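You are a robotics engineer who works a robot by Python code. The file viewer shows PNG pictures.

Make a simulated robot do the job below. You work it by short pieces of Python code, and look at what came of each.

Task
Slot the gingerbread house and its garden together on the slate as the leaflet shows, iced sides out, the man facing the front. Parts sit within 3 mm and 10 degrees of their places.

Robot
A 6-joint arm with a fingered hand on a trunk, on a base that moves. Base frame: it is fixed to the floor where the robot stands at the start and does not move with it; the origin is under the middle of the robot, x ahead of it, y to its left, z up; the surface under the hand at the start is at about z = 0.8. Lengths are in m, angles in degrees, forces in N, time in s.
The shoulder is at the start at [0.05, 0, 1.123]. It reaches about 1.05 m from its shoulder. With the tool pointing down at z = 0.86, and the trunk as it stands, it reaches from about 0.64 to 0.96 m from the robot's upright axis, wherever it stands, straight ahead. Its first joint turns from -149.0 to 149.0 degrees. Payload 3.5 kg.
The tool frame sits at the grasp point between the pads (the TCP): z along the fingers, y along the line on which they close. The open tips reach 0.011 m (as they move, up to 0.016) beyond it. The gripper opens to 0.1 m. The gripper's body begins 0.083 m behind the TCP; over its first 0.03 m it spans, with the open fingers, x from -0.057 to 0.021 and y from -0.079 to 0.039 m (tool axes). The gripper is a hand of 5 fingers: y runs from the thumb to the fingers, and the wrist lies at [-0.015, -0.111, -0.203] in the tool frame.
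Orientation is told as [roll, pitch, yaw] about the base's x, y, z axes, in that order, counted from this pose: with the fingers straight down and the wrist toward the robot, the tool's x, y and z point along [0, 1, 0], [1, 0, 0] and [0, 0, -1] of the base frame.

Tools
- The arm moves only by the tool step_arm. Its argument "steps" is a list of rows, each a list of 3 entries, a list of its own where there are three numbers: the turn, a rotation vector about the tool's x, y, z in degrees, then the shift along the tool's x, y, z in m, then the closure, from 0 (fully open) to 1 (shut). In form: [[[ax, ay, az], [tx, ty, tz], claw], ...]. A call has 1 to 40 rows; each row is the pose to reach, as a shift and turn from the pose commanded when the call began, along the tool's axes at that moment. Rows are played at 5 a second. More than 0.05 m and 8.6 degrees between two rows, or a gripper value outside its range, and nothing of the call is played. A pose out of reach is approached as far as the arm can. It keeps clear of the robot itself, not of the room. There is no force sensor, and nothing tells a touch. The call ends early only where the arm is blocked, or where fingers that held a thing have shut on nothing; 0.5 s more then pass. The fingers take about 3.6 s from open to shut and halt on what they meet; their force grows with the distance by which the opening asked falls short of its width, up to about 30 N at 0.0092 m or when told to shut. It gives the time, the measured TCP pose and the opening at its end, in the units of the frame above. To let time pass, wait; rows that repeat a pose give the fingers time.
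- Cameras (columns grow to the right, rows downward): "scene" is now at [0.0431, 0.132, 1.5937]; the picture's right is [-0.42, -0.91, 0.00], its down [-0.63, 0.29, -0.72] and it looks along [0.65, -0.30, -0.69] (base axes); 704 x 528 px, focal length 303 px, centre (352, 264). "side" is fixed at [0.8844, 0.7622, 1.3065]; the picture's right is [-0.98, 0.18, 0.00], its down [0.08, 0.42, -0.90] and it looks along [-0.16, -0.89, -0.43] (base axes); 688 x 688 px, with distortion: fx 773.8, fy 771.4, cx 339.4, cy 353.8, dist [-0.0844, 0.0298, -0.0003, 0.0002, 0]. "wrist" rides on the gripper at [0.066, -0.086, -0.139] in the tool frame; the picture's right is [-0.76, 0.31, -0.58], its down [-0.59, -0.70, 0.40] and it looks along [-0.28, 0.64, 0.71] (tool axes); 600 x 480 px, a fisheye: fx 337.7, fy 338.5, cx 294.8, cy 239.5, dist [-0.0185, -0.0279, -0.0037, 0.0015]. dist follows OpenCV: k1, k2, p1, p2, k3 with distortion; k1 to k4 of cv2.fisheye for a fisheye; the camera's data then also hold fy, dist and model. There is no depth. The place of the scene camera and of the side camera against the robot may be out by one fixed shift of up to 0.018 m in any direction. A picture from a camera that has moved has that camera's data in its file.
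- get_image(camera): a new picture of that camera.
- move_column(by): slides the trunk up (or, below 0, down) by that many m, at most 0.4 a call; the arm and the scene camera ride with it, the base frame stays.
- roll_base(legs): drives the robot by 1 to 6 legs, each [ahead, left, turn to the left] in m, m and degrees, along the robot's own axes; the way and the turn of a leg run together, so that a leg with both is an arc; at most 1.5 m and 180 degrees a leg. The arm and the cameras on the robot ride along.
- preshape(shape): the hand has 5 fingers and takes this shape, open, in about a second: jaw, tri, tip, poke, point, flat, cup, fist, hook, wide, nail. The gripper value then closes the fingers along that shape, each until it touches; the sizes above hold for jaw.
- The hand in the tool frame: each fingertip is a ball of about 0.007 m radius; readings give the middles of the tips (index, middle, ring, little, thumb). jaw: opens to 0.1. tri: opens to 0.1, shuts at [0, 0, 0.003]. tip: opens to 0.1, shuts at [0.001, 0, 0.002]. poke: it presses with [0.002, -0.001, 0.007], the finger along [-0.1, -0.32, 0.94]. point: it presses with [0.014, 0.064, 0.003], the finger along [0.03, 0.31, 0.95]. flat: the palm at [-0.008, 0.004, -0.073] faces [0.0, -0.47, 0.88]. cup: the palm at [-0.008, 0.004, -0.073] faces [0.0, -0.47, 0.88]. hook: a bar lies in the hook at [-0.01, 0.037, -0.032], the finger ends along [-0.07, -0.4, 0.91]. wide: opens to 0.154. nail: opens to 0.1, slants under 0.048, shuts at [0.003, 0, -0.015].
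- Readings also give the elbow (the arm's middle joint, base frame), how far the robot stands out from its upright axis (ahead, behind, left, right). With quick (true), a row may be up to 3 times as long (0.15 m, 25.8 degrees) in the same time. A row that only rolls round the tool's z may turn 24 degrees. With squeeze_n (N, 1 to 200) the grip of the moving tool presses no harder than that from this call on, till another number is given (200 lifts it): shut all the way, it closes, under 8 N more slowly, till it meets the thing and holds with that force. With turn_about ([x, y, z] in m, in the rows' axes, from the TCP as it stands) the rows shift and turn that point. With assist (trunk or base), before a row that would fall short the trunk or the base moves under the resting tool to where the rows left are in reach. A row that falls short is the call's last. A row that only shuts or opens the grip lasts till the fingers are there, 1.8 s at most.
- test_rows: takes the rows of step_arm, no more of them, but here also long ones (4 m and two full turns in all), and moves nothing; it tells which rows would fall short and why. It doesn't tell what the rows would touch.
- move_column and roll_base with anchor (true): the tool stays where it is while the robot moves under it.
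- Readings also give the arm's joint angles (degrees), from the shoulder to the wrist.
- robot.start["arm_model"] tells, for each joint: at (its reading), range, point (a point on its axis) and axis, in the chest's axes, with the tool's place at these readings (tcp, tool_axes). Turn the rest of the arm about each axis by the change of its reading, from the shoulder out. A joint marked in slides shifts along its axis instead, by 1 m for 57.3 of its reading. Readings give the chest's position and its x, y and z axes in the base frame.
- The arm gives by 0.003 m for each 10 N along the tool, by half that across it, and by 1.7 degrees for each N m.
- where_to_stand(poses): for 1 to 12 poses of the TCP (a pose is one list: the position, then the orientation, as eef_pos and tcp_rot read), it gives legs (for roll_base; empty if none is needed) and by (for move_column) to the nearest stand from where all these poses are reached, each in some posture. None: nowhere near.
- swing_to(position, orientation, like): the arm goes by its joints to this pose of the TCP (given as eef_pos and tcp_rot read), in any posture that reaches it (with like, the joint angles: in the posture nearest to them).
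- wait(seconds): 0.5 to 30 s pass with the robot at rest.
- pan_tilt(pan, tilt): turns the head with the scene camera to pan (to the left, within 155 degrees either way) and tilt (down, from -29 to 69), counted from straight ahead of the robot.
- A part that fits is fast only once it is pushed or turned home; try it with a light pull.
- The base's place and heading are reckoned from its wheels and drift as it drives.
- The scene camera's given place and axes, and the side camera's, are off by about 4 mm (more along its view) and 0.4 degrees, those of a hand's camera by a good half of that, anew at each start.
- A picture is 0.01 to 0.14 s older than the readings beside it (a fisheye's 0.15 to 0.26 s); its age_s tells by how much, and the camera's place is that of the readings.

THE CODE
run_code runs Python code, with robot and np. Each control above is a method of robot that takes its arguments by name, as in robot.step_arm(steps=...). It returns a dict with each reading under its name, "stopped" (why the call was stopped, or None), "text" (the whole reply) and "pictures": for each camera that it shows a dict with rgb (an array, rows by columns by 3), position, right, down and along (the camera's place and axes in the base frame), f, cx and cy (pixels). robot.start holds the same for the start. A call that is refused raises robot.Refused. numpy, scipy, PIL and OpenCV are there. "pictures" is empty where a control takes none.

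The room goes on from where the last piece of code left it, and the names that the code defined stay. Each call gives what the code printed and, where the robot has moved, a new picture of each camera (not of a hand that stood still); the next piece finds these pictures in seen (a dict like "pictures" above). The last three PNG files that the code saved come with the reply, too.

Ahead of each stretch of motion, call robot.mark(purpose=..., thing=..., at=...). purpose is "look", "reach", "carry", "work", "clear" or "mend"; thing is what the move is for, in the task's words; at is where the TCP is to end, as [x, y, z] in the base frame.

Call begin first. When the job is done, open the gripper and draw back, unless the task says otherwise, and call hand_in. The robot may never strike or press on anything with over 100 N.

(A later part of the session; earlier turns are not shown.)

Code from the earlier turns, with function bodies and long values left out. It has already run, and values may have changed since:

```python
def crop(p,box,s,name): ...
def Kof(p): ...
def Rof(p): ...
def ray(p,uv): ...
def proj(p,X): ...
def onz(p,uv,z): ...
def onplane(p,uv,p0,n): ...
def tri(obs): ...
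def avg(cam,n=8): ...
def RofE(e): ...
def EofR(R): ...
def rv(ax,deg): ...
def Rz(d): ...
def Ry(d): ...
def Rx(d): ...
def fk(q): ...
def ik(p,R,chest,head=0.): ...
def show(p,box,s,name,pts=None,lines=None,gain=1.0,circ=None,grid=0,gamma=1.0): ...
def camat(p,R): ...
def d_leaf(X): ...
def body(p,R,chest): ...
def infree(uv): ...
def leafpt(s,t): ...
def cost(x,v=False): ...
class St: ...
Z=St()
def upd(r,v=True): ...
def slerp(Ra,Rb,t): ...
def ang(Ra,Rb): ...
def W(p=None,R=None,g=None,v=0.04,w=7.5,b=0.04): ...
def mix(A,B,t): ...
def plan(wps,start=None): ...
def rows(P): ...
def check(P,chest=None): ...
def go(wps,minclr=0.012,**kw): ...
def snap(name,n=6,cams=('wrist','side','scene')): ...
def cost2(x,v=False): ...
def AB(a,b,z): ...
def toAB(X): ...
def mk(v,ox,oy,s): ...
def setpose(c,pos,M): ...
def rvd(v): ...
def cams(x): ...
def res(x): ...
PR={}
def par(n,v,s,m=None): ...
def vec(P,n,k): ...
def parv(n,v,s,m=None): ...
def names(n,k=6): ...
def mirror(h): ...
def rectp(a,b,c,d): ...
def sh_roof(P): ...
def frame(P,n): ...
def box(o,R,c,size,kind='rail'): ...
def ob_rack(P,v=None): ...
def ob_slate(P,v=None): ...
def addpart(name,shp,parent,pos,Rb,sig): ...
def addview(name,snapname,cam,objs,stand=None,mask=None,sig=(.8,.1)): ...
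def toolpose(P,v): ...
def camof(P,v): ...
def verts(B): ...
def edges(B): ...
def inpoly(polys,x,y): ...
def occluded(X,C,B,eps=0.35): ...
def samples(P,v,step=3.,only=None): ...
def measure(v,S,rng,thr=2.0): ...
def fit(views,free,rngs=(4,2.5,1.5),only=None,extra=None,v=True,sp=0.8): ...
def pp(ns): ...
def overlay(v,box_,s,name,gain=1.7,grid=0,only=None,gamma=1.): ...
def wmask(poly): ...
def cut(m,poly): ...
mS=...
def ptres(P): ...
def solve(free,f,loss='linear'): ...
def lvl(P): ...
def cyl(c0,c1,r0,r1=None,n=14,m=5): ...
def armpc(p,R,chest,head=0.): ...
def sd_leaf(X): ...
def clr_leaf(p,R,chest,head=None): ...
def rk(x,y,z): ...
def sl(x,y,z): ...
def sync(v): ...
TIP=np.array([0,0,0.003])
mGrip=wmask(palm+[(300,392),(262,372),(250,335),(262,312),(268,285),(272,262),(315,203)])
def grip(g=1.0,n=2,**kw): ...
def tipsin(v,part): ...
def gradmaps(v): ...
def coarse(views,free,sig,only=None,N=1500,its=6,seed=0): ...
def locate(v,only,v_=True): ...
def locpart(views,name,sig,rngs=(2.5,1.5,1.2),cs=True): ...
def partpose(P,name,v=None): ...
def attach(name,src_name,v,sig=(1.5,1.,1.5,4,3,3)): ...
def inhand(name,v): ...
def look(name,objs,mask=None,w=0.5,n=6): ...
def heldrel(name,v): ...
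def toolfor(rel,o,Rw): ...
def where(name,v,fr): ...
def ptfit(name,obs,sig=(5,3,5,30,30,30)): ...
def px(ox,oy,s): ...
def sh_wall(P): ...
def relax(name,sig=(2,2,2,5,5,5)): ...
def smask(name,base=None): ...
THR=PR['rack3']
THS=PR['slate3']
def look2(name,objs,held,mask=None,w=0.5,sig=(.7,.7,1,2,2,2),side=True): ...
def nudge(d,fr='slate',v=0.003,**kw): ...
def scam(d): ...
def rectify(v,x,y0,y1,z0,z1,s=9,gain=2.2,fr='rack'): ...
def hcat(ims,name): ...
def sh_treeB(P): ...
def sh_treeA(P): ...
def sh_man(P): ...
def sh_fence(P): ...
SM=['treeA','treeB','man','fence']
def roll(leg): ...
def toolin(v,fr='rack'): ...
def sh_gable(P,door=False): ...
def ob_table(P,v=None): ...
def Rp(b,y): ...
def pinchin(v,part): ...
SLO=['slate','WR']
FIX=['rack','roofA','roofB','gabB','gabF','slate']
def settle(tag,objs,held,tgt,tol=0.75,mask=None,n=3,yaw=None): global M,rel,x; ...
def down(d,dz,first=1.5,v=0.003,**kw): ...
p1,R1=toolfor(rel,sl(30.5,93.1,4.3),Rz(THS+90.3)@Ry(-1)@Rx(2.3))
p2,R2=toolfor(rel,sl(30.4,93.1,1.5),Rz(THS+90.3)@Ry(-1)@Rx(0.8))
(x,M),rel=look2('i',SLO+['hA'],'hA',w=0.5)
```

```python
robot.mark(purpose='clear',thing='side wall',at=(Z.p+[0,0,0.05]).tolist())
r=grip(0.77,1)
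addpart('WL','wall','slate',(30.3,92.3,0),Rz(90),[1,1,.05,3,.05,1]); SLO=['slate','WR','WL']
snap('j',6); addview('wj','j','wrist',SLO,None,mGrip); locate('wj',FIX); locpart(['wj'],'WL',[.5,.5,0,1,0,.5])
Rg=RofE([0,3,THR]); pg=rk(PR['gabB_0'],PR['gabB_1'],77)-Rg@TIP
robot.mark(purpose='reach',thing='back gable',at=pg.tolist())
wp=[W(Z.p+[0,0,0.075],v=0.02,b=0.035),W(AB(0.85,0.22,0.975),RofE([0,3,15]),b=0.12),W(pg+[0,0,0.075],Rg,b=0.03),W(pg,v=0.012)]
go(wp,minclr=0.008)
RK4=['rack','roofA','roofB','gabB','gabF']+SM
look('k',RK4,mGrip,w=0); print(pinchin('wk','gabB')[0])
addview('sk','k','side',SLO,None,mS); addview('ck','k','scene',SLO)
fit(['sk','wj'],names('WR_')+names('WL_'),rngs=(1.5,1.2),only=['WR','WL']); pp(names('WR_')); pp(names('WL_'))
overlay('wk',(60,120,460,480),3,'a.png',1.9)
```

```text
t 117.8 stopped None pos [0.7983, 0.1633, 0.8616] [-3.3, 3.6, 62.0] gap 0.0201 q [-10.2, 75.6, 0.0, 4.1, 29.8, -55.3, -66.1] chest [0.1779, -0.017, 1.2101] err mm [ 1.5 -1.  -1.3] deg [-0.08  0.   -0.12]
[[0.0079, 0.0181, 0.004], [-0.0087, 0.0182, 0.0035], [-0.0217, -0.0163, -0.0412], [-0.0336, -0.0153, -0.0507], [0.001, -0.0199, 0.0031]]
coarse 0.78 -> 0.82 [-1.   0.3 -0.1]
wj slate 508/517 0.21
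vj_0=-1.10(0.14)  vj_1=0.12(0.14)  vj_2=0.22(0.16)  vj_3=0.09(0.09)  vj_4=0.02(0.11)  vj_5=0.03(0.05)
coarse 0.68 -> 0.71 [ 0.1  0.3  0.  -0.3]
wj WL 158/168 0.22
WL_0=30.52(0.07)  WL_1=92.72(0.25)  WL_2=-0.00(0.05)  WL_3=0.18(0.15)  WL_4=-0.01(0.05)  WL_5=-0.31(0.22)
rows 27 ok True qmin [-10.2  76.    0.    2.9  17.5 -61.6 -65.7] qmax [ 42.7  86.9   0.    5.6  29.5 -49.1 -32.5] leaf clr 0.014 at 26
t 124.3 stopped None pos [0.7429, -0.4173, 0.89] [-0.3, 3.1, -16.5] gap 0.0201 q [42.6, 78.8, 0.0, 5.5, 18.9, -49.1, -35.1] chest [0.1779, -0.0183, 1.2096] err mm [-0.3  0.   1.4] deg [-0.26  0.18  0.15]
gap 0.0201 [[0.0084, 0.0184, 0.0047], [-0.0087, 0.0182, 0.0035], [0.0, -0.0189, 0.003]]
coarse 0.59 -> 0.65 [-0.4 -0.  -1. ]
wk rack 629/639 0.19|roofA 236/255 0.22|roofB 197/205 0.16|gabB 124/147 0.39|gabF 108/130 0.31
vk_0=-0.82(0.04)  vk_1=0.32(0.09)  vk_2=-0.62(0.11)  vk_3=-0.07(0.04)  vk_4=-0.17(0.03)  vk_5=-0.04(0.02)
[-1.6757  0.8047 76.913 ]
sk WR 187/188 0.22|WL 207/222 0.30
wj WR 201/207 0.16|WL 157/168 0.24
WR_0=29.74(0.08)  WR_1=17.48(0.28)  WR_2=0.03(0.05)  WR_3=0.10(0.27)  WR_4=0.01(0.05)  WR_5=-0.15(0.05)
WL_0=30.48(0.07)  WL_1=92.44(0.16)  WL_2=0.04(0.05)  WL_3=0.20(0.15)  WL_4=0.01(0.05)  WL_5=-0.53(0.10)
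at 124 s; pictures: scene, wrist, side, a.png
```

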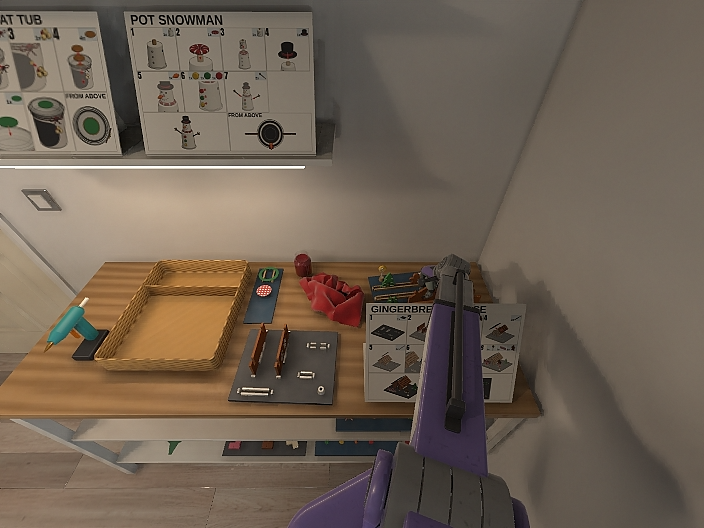

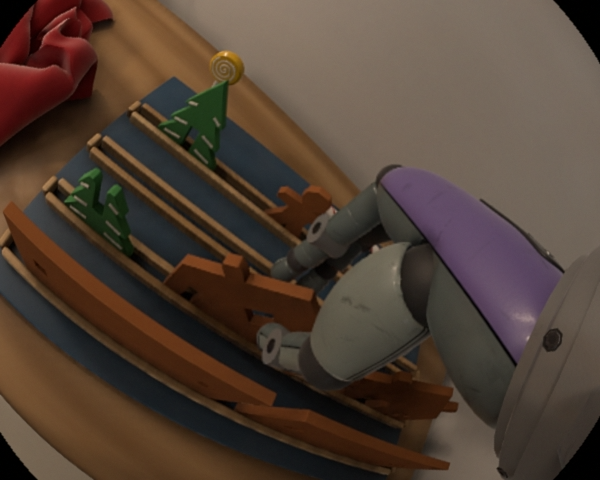

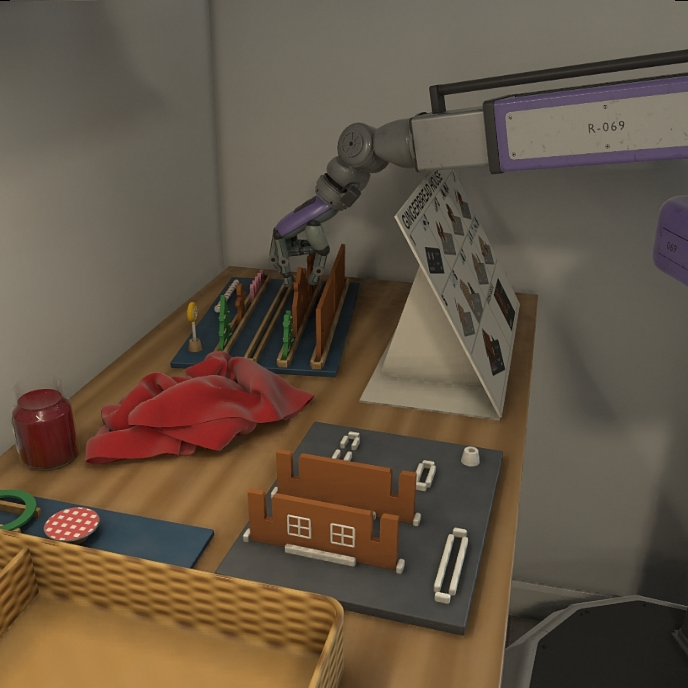

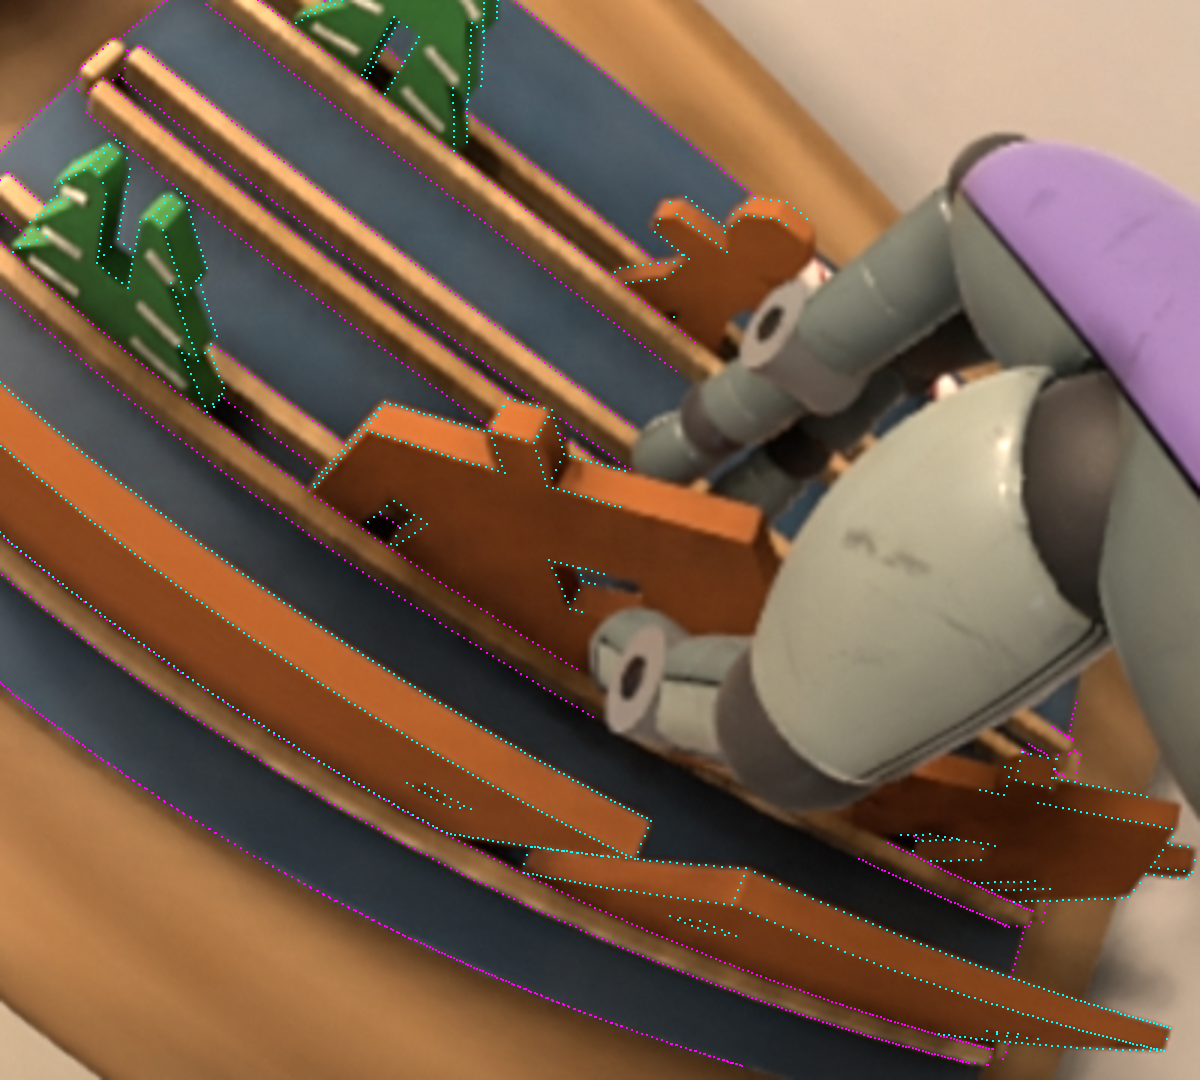

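```python
def take(v,part,held,target,objs,tag,sq=8,g1=0.86,minclr=0.006):
    sync(v); c,Rw=pinchin(v,part); d=np.array([t-x if t is not None else 0 for t,x in zip(target,c)])
    go([W(Z.p+Rw@d/1000,g=g1,v=0.003)],minclr=minclr)
    grip(1.0,2,squeeze_n=sq)
    look(tag,objs,w=0); relax(part,[1,2,.5,1,3,1]); locpart(['w'+tag],part,[.7,.7,0,0,1.5,.5]); tipsin('w'+tag,part); attach(held,part,'w'+tag); inhand(held,'w'+tag); sync('w'+tag)
take('wk','gabB','hG',(0.5,0,None),RK4,'l')
robot.mark(purpose='carry',thing='back gable',at=sl(84,55,80).tolist())
go([W(Z.p+[0,0,0.018],v=0.005)],minclr=0.006)
RK5=['rack','roofA','roofB','gabF']+SM; FIX=['rack','roofA','roofB','gabF','slate']
(x,M),rel=look2('m',RK5+['hG'],'hG',w=0,sig=(1,1,1.5,3,3,6),side=False)
overlay('wm',(60,120,460,480),3,'a.png',1.9)
```

```text
sync [-1.44  1.27  0.21] [-0.37  0.01  0.2 ]
rows 4 ok True qmin [ 42.6  78.7   0.    5.4  18.8 -48.9 -34.9] qmax [ 42.6  78.7   0.    5.5  18.8 -48.8 -34.9] leaf clr 0.014 at 0
t 125.9 stopped None pos [0.7439, -0.4166, 0.8884] [-0.3, 3.1, -16.5] gap 0.0146 q [42.6, 78.8, 0.0, 5.6, 18.8, -49.1, -35.0] chest [0.1779, -0.0183, 1.2096] err mm [ 0.3  0.8 -0.4] deg [ 0.11  0.17 -0.05]
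t 127.8 stopped None pos [0.7439, -0.4167, 0.8884] [-0.3, 3.1, -16.5] gap 0.0049 q [42.6, 78.8, 0.0, 5.6, 18.9, -49.1, -35.1] chest [0.1779, -0.0183, 1.2096] err mm [ 0.3  0.7 -0.4] deg [ 0.11  0.17 -0.05]
[[0.0084, 0.0065, 0.0027], [-0.009, 0.0076, 0.0029], [-0.0232, -0.0188, -0.0488], [-0.0313, -0.0176, -0.0594], [0.0003, -0.0107, 0.0017]]
gap 0.0049 [[0.0084, 0.0065, 0.0027], [-0.009, 0.0076, 0.0029], [0.0003, -0.0107, 0.0017]]
coarse 0.63 -> 0.65 [0.1 0.9 0. ]
wl rack 635/659 0.17|roofA 239/252 0.20|roofB 184/192 0.16|gabB 116/166 0.62|gabF 147/176 0.27
vl_0=-0.20(0.03)  vl_1=0.78(0.08)  vl_2=0.48(0.11)  vl_3=-0.07(0.04)  vl_4=-0.15(0.03)  vl_5=-0.04(0.02)
coarse 0.59 -> 0.64 [-0.5 -0.2  0.1 -0. ]
wl gabB 146/168 0.26
gabB_0=-44.96(0.30)  gabB_1=19.72(0.20)  gabB_2=0.17(0.45)  gabB_3=-0.14(0.16)  gabB_4=-0.87(0.24)  gabB_5=-0.44(0.20)
tips in part frame (idx,mid,thumb) [[7.5, 9.0, 76.8], [8.8, -8.4, 76.6], [-9.5, 0.7, 78.9]]
pinch point in part [ 1.12  0.56 76.94] normal in tool [-0.6 86.2 -3.8] e in tool [89.3  0.6 -0.3]
sync [-0.32  0.85 -0.1 ] [-0.01  0.01  0.  ]
rows 6 ok True qmin [ 42.5  78.8   0.    5.3  18.3 -50.5 -34.8] qmax [ 42.5  80.5   0.    5.5  18.7 -48.9 -34.1] leaf clr 0.015 at 0
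t 129.3 stopped None pos [0.7437, -0.4185, 0.9066] [-0.3, 3.1, -16.5] gap 0.0048 q [42.7, 80.6, 0.0, 5.4, 18.4, -50.8, -34.4] chest [0.1779, -0.0183, 1.2096] err mm [ 0.4 -1.9 -0.1] deg [ 0.11  0.17 -0.05]
gap 0.0048 [[0.0084, 0.0065, 0.0027], [-0.0077, 0.0069, 0.0036], [0.0003, -0.0107, 0.0017]]
coarse 0.49 -> 0.64 [-0.8  1.  -1.2]
wm rack 646/667 0.18|roofA 241/247 0.20|roofB 212/235 0.21|gabF 150/171 0.21
vm_0=-1.11(0.05)  vm_1=1.32(0.15)  vm_2=-1.28(0.12)  vm_3=-0.05(0.05)  vm_4=-0.12(0.03)  vm_5=-0.03(0.02)
coarse 0.51 -> 0.60 [ 0.4 -0.3  0.   2.1 -0.8 -0.3]
wm hG 193/230 0.21
hG_0=0.41(0.16)  hG_1=-0.64(0.38)  hG_2=-0.72(0.71)  hG_3=2.01(0.14)  hG_4=-0.36(0.13)  hG_5=-0.33(0.16)
wm rack 629/650 0.18|roofA 243/247 0.19|roofB 212/235 0.22|gabF 148/170 0.23|treeA 94/130 0.43|treeB 118/136 0.38|man 58/70 0.52|hG 194/230 0.20
pinch point in part [ 1.71  0.16 76.23] normal in tool [-0.3 88.2 -1.8] e in tool [89.7  0.3  0.1]
hG in rack [-48.37  18.5   17.37] yaw,pitch,roll [-0.1   1.19 -0.46]
sync [-0.4  -1.13 -1.57] [ 0.03  0.04 -0.01]
at 129 s; pictures: scene, wrist, side, a.png
```

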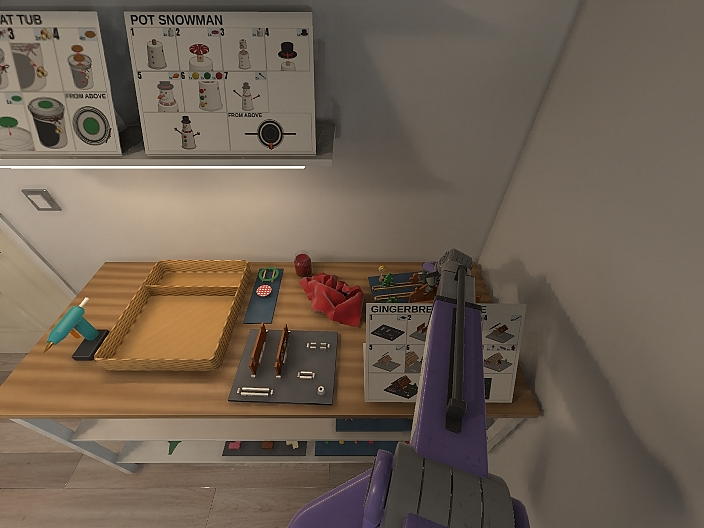

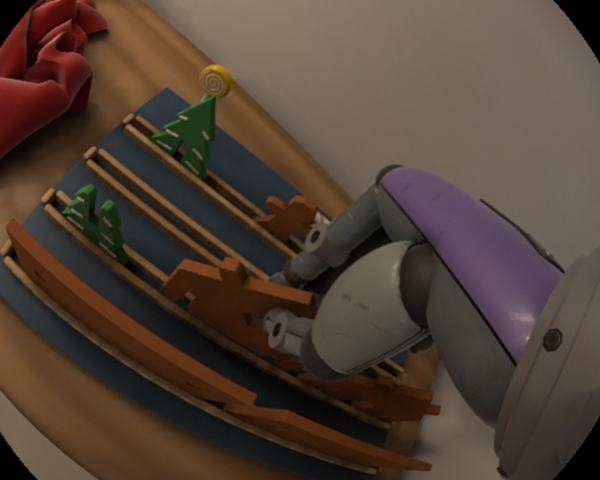

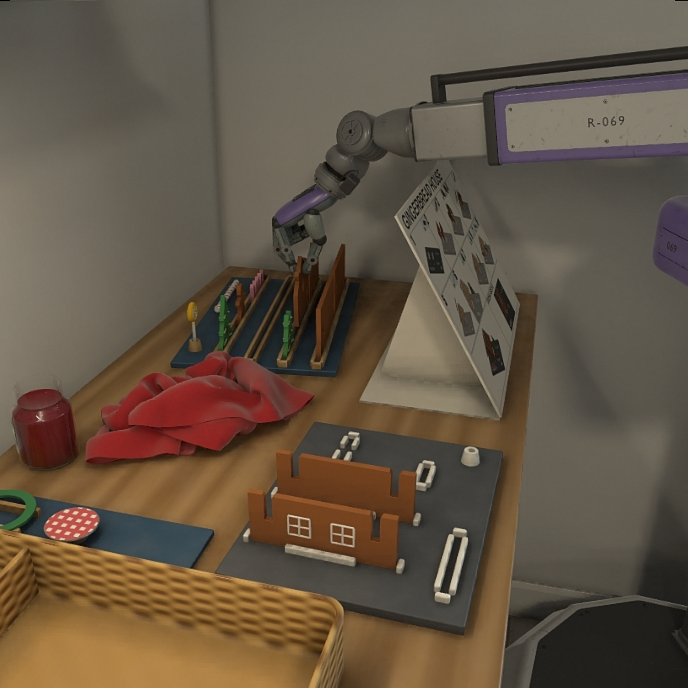

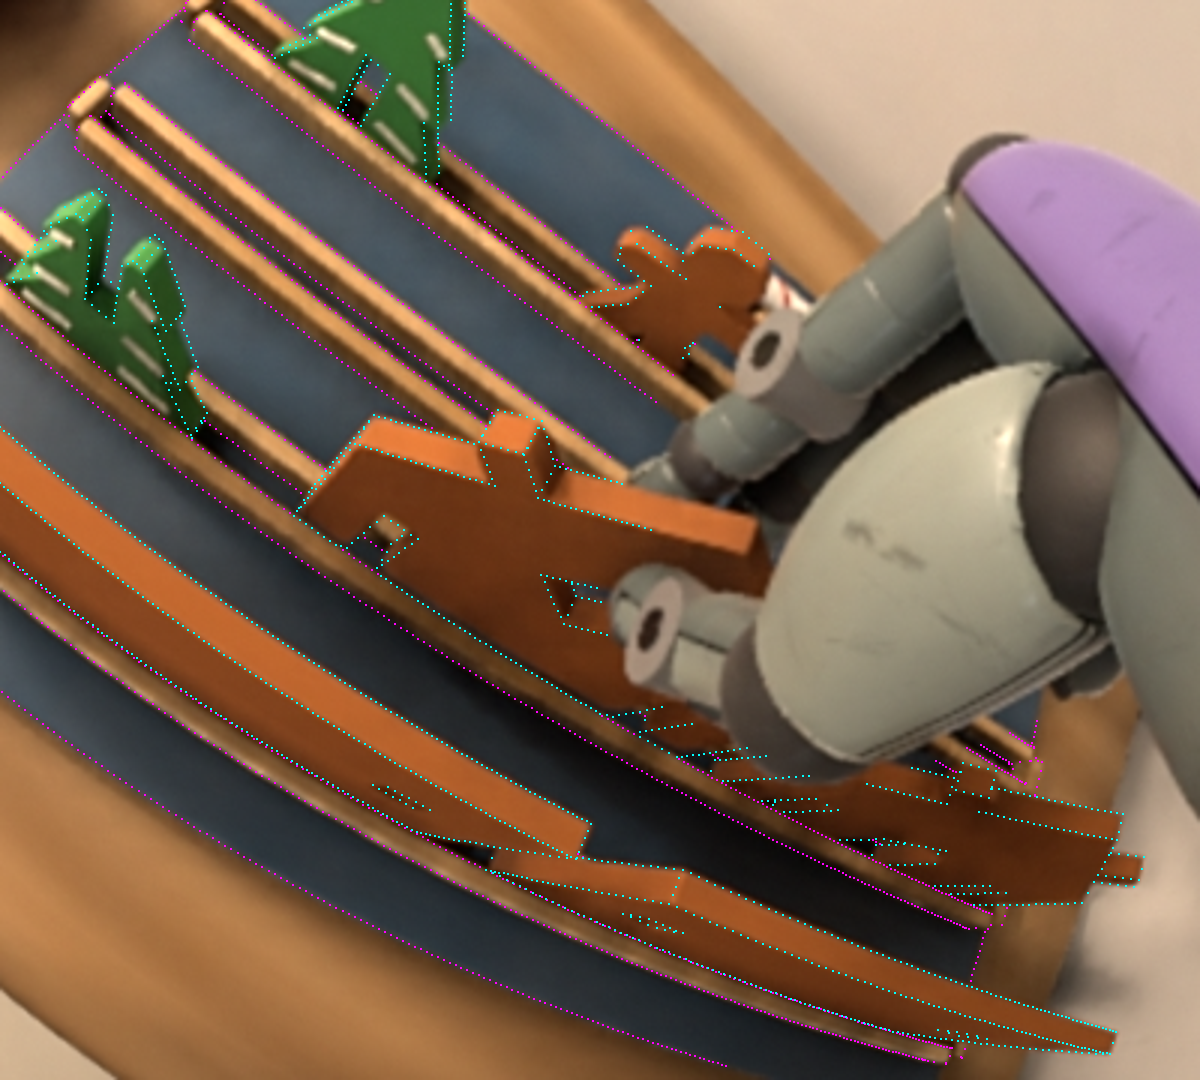

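```python
ph,Rh=toolfor(rel,sl(84.1,54.9,68),Rz(THS-0.5))
wp=[W(Z.p+[0,0,0.088],v=0.022,b=0.025),W(ph+[0,0,0.035],Rh,v=0.035,b=0.025),W(ph,v=0.012)]
go(wp,minclr=0.008)
(x,M),rel=look2('n',SLO+['hG'],'hG')
overlay('wn',(0,130,440,480),3,'a.png',1.2); overlay('sn',(220,340,430,590),4.6,'b.png',1.4)
```

```text
rows 24 ok False qmin [-17.6  80.8   0.   -0.5 -27.5 -63.9 -34.1] qmax [ 42.6  89.1   0.    5.3  18.2 -50.9  53. ] leaf clr 0.031 at 0
Traceback (most recent call last):
  File "code61", line 4, in <module>
    go(wp,minclr=0.008)
    ~~^^^^^^^^^^^^^^^^^
  File "code6", line 49, in go
    assert ok and c>minclr,'plan not ok'
           ^^^^^^^^^^^^^^^
AssertionError: plan not ok
at 129 s; pictures: none, as the robot has not moved
```

```python
wp=[W(Z.p+[0,0,0.088],v=0.022,b=0.025),W(AB(0.83,0.24,0.993),slerp(Z.R,Rh,.55),v=0.035,b=0.14),W(ph+[0,0,0.035],Rh,v=0.035,b=0.025),W(ph,v=0.012)]
go(wp,minclr=0.008)
(x,M),rel=look2('n',SLO+['hG'],'hG')
overlay('wn',(0,130,440,480),3,'a.png',1.2); overlay('sn',(220,340,430,590),4.6,'b.png',1.4)
```

```text
rows 25 ok True qmin [-17.6  80.7   0.    2.  -27.5 -63.9 -34.1] qmax [ 42.6  89.1   0.    5.3  18.2 -50.9  53. ] leaf clr 0.031 at 0
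t 135.5 stopped None pos [0.834, 0.1041, 0.9633] [0.4, 2.0, -27.2] gap 0.0045 q [-17.1, 85.6, 0.0, 2.8, -26.6, -61.4, 52.0] chest [0.1779, -0.0167, 1.2086] err mm [ 4.8 -0.9  5.5] deg [ 0.36  0.08 -0.13]
gap 0.0045 [[0.0084, 0.0065, 0.0027], [-0.0106, 0.0067, 0.0036], [0.0003, -0.0107, 0.0017]]
coarse 0.81 -> 0.82 [-0.4 -0.1  0. ]
wn slate 285/295 0.14
vn_0=-0.42(0.41)  vn_1=0.15(0.31)  vn_2=0.08(0.35)  vn_3=0.02(0.10)  vn_4=-0.02(0.13)  vn_5=-0.02(0.06)
coarse 0.56 -> 0.63 [-0.4  0.1  0.  -1.2 -0.7  0.1]
wn hG 191/219 0.20
hG_0=-0.18(0.16)  hG_1=-0.26(0.36)  hG_2=-0.10(0.68)  hG_3=0.78(0.14)  hG_4=-1.08(0.13)  hG_5=0.01(0.16)
wn slate 289/298 0.18|WR 130/132 0.28|WL 204/220 0.38|hG 194/220 0.22
sn slate 573/573 0.13|WR 170/174 0.30|WL 202/219 0.33|hG 99/99 0.17
pinch point in part [ 1.65  0.65 76.12] normal in tool [-0.5 86.9 -3.1] e in tool [89.   0.5  0.8]
hG in slate [88.44 54.66 72.95] yaw,pitch,roll [-0.78 -1.1  -0.49]
sync [ 2.93 -0.48  4.85] [ 0.29  0.06 -0.08]
at 136 s; pictures: scene, wrist, side, a.png, b.png
```

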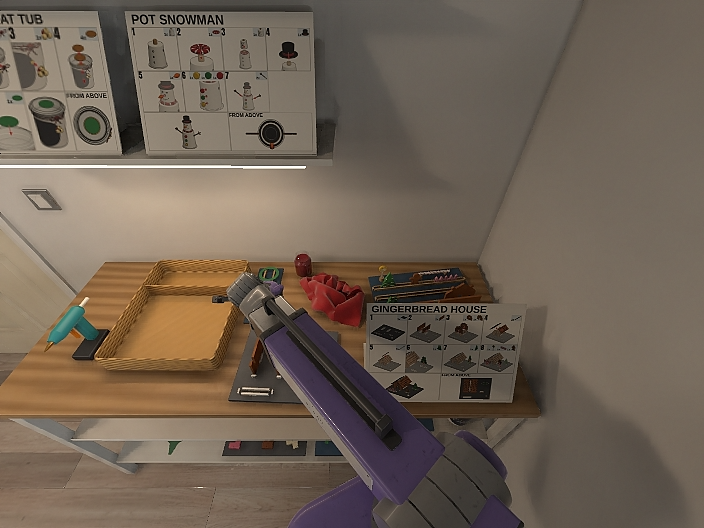

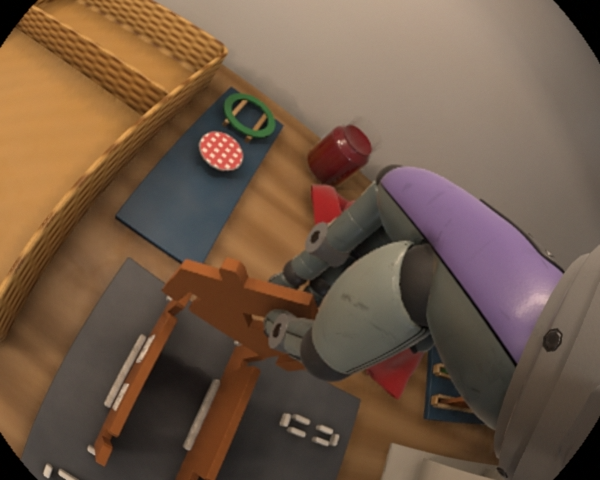

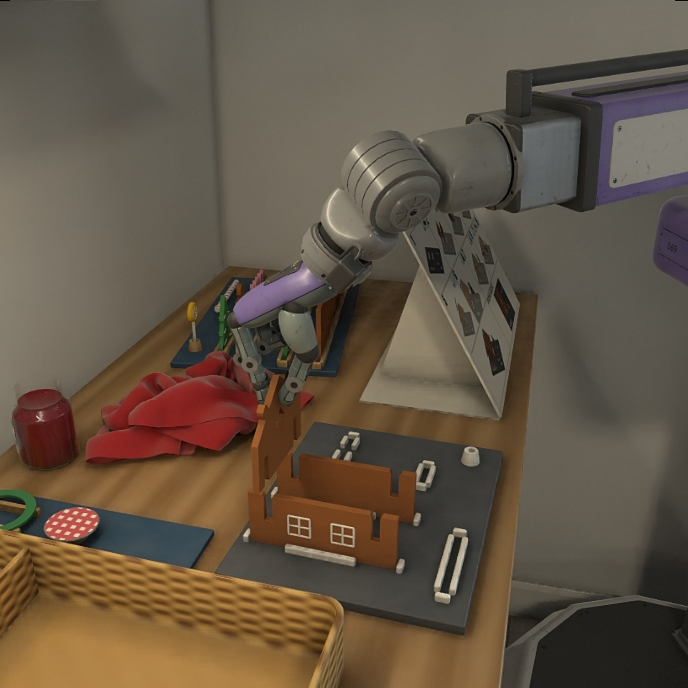

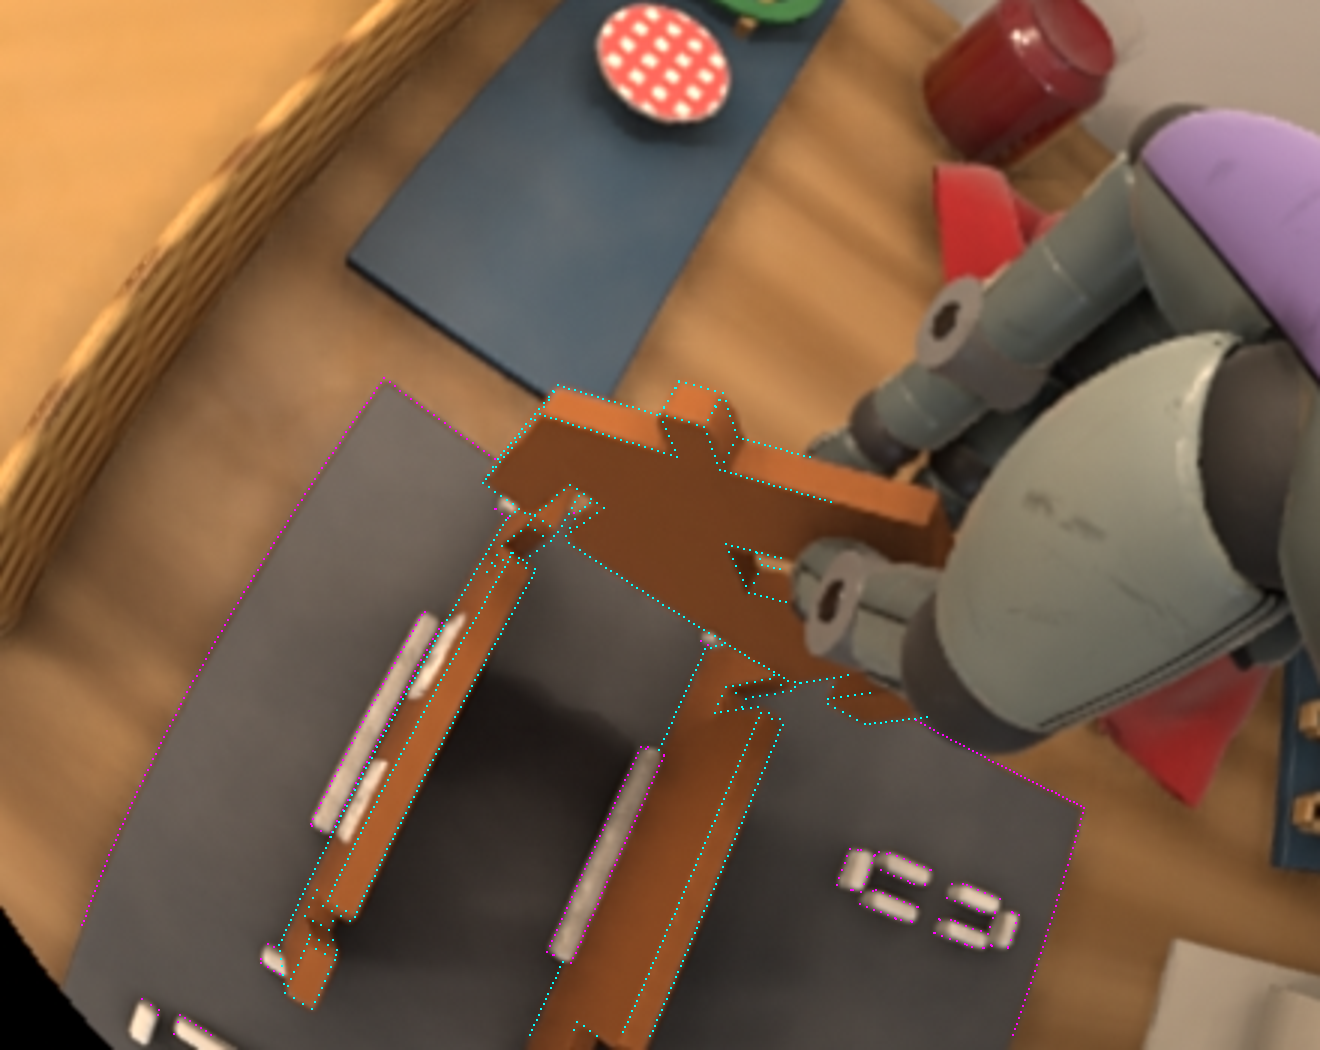

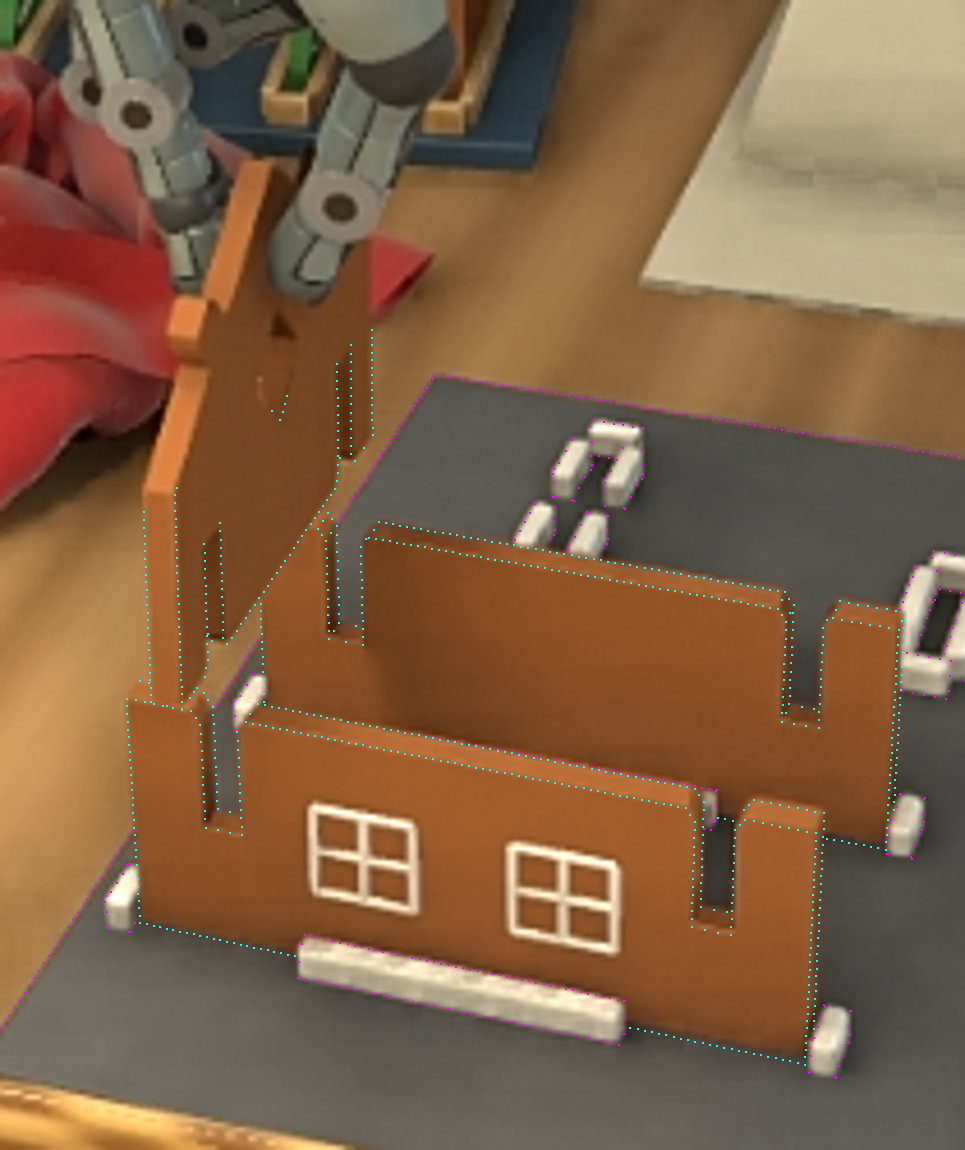

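```python
import inspect, time, datetime
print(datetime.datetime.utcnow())
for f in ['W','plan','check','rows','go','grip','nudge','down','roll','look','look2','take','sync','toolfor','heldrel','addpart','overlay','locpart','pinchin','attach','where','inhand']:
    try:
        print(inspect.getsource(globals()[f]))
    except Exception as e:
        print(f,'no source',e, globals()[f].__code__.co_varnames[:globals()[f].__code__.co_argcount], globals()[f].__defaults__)
print(Z.keys(), Z['p'], EofR(Z['R']), Z['g'])
```

```text
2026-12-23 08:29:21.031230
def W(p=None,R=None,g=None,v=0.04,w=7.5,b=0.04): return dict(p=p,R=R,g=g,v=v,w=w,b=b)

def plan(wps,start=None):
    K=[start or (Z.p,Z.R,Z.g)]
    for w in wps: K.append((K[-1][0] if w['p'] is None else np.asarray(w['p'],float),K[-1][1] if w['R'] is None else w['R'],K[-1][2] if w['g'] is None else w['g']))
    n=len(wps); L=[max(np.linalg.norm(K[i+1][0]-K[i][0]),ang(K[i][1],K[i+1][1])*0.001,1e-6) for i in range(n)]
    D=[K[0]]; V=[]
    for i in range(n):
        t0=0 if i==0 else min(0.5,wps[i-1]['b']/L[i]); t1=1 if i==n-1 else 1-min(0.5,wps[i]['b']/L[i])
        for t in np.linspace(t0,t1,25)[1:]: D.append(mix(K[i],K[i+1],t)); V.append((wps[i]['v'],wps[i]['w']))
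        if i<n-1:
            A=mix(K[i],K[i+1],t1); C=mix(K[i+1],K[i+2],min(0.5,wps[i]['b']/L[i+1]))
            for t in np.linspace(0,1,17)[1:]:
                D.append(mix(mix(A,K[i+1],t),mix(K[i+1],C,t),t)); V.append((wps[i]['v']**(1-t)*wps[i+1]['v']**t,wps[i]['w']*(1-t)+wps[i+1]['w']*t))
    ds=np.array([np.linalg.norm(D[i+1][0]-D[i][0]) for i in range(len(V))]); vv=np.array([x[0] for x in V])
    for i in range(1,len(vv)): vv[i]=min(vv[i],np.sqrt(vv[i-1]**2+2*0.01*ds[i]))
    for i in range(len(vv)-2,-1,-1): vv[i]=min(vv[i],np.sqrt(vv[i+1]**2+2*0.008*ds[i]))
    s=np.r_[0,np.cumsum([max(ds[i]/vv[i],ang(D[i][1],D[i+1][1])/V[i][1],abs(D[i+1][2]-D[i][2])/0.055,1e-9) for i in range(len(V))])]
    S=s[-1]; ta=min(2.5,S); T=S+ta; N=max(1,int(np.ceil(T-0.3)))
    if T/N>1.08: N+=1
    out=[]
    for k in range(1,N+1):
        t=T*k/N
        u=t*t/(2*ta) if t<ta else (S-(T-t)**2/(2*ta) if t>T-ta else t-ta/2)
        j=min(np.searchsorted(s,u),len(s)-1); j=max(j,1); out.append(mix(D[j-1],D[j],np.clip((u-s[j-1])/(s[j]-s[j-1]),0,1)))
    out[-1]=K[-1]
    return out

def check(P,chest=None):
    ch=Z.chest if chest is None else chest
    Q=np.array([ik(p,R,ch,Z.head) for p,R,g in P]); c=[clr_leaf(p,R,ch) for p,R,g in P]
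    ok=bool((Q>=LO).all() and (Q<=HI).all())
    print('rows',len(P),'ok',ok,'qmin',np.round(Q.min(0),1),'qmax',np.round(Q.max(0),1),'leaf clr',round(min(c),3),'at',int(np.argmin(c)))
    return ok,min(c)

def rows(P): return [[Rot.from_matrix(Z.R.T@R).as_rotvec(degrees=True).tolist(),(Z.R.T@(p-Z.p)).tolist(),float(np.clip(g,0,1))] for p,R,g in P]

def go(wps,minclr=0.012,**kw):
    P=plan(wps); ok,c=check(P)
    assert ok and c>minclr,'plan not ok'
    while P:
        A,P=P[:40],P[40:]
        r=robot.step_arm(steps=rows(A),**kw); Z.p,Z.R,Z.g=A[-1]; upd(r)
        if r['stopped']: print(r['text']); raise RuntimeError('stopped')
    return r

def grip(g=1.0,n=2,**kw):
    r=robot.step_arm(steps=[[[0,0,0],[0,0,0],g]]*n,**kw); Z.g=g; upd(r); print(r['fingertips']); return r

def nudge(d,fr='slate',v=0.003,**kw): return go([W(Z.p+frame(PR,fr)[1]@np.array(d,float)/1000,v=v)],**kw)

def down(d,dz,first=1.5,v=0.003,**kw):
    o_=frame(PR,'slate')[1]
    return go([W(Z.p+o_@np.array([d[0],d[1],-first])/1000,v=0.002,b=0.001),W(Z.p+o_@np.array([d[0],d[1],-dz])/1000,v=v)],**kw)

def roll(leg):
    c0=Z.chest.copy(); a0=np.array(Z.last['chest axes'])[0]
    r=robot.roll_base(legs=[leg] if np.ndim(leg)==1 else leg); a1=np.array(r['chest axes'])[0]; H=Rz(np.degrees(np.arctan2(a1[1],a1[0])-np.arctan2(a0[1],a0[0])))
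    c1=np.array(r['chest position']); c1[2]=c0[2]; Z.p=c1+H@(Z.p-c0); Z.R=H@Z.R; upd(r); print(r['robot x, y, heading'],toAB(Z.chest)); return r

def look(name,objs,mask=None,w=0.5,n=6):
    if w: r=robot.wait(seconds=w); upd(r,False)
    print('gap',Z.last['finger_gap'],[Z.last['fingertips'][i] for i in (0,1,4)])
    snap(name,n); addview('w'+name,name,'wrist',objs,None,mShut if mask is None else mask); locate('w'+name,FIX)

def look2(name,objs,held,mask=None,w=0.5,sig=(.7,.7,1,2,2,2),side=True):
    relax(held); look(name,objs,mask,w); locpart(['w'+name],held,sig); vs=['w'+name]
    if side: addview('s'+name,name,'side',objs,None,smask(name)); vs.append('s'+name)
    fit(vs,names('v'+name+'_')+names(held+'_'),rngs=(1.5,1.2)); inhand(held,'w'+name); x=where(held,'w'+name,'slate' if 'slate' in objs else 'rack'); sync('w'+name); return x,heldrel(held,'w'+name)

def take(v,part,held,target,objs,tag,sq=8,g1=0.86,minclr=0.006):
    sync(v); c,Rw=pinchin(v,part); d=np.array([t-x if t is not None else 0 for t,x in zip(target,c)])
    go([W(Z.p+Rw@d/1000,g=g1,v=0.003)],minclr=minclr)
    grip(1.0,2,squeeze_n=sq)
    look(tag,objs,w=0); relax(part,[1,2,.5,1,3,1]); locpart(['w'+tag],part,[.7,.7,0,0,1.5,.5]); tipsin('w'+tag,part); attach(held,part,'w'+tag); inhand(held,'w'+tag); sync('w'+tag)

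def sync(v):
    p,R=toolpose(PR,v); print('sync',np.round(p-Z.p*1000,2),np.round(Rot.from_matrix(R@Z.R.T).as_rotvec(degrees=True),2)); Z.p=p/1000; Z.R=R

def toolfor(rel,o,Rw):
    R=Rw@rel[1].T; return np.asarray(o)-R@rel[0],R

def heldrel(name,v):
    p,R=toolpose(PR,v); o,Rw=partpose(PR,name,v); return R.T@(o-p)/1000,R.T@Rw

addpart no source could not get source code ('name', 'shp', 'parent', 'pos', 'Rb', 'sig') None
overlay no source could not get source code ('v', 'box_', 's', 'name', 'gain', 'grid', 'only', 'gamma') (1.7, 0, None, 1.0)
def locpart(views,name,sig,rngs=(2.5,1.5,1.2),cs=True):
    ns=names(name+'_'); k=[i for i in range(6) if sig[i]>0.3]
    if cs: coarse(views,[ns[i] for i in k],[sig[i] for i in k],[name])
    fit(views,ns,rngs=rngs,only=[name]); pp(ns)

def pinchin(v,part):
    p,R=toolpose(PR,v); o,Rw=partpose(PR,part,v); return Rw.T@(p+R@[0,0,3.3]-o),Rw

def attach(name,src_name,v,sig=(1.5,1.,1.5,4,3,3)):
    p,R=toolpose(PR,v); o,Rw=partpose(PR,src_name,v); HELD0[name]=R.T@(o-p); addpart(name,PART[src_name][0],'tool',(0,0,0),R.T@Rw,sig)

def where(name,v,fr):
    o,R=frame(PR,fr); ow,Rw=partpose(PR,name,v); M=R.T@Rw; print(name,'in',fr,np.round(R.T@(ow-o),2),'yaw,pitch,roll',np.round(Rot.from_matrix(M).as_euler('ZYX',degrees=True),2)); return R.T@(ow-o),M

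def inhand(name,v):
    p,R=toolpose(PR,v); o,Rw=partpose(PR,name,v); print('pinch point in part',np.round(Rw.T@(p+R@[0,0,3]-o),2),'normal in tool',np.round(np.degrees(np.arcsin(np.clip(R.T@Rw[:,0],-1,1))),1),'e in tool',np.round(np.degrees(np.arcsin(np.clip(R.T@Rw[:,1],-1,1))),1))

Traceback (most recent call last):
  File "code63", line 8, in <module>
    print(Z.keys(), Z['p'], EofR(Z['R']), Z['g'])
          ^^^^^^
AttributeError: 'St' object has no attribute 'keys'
at 136 s; pictures: none, as the robot has not moved
```

```python
print(Z.p,EofR(Z.R),Z.g)
pt,Rt=toolfor(rel,sl(84.1,54.9,0),Rz(THS-0.5))
robot.mark(purpose='carry',thing='back gable',at=pt.tolist())
go([W(*toolfor(rel,sl(84.1,54.9,63),Rz(THS-0.5)),v=0.004)])
(x,M),rel=look2('o',SLO+['hG'],'hG')
import inspect
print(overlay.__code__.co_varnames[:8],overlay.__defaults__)
```

```text
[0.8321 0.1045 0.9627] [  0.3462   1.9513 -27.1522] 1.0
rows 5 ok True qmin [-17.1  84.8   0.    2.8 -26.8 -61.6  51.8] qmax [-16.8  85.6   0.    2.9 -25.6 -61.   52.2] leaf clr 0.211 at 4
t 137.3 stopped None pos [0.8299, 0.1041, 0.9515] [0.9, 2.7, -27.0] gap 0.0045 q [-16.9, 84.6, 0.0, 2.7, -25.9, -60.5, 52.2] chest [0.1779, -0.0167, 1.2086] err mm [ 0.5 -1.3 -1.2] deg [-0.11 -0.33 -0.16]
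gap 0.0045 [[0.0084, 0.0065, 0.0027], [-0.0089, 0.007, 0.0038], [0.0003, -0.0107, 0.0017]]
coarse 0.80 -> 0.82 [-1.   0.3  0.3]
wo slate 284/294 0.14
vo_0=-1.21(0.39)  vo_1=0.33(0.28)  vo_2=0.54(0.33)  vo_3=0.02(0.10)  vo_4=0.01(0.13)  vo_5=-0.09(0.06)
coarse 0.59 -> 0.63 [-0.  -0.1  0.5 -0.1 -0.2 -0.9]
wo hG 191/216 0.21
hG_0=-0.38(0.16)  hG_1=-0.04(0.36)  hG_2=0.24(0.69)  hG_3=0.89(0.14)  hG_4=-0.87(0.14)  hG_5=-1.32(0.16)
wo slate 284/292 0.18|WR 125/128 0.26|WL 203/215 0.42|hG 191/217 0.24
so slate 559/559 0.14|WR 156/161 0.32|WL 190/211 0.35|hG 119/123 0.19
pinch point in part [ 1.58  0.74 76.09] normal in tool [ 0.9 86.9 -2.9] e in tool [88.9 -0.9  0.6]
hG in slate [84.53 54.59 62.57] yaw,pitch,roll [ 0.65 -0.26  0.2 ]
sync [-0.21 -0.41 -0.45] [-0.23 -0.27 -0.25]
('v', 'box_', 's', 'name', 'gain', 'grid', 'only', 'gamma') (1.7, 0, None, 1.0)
at 138 s; pictures: scene, wrist, side
```

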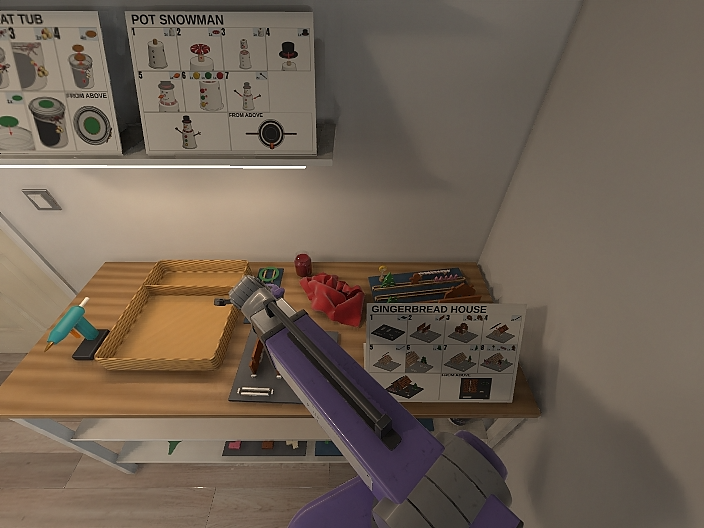

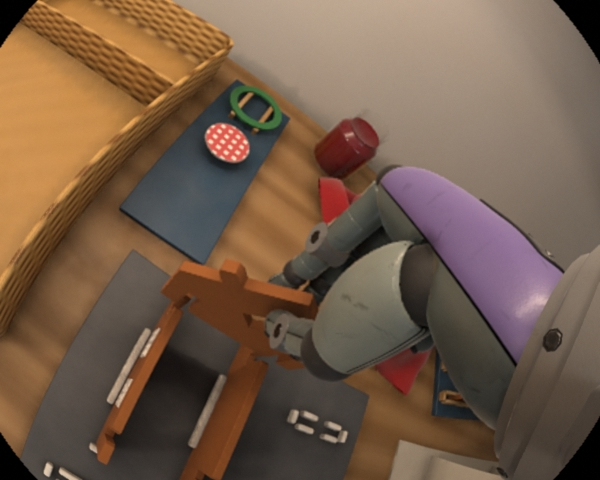

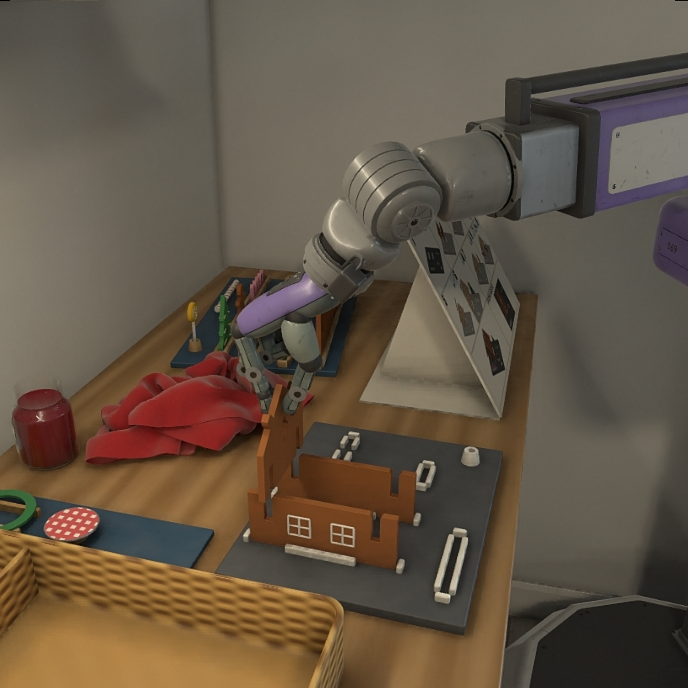

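```python
p1,R1=toolfor(rel,sl(84.1,54.9,60.5),Rz(THS-0.3)); p2,R2=toolfor(rel,sl(84.1,54.9,36),Rz(THS-0.3))
go([W(p1,R1,v=0.002,b=0.001),W(p2,R2,v=0.005)])
(x,M),rel=look2('p',SLO+['hG'],'hG')
```

```text
rows 9 ok True qmin [-17.2  81.9   0.    2.8 -27.1 -61.3  52.5] qmax [-17.   84.7   0.    3.1 -26.2 -59.2  54.8] leaf clr 0.206 at 8
t 139.7 stopped None pos [0.8306, 0.1051, 0.9251] [0.8, 2.9, -27.8] gap 0.0045 q [-17.1, 81.8, 0.0, 3.0, -26.9, -58.6, 54.5] chest [0.178, -0.0167, 1.2086] err mm [ 1.2 -0.4 -0.6] deg [ 0.19 -0.17  0.25]
gap 0.0045 [[0.0084, 0.0065, 0.0027], [-0.0089, 0.007, 0.0038], [0.0003, -0.0107, 0.0017]]
coarse 0.76 -> 0.81 [-0.3  1.  -0.4]
wp slate 297/299 0.12
vp_0=-0.36(0.32)  vp_1=1.27(0.22)  vp_2=0.07(0.29)  vp_3=0.02(0.09)  vp_4=-0.01(0.13)  vp_5=-0.02(0.06)
coarse 0.62 -> 0.62 [-0.4 -0.1  0.   0.2  0.7  0.1]
wp hG 180/200 0.29
hG_0=-0.48(0.18)  hG_1=-0.03(0.40)  hG_2=0.12(0.77)  hG_3=0.94(0.14)  hG_4=-0.76(0.15)  hG_5=-1.46(0.18)
wp slate 299/301 0.17|WR 108/111 0.32|WL 209/224 0.55|hG 179/201 0.29
sp slate 556/556 0.13|WR 140/145 0.32|WL 180/198 0.33|hG 117/123 0.20
pinch point in part [ 1.28  0.96 76.61] normal in tool [ 1.  87.  -2.8] e in tool [88.9 -1.   0.6]
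hG in slate [84.62 55.62 34.57] yaw,pitch,roll [-0.01  0.07  0.16]
sync [ 0.61  0.52 -0.91] [ 0.09 -0.11  0.19]
at 140 s; pictures: scene, wrist, side
```

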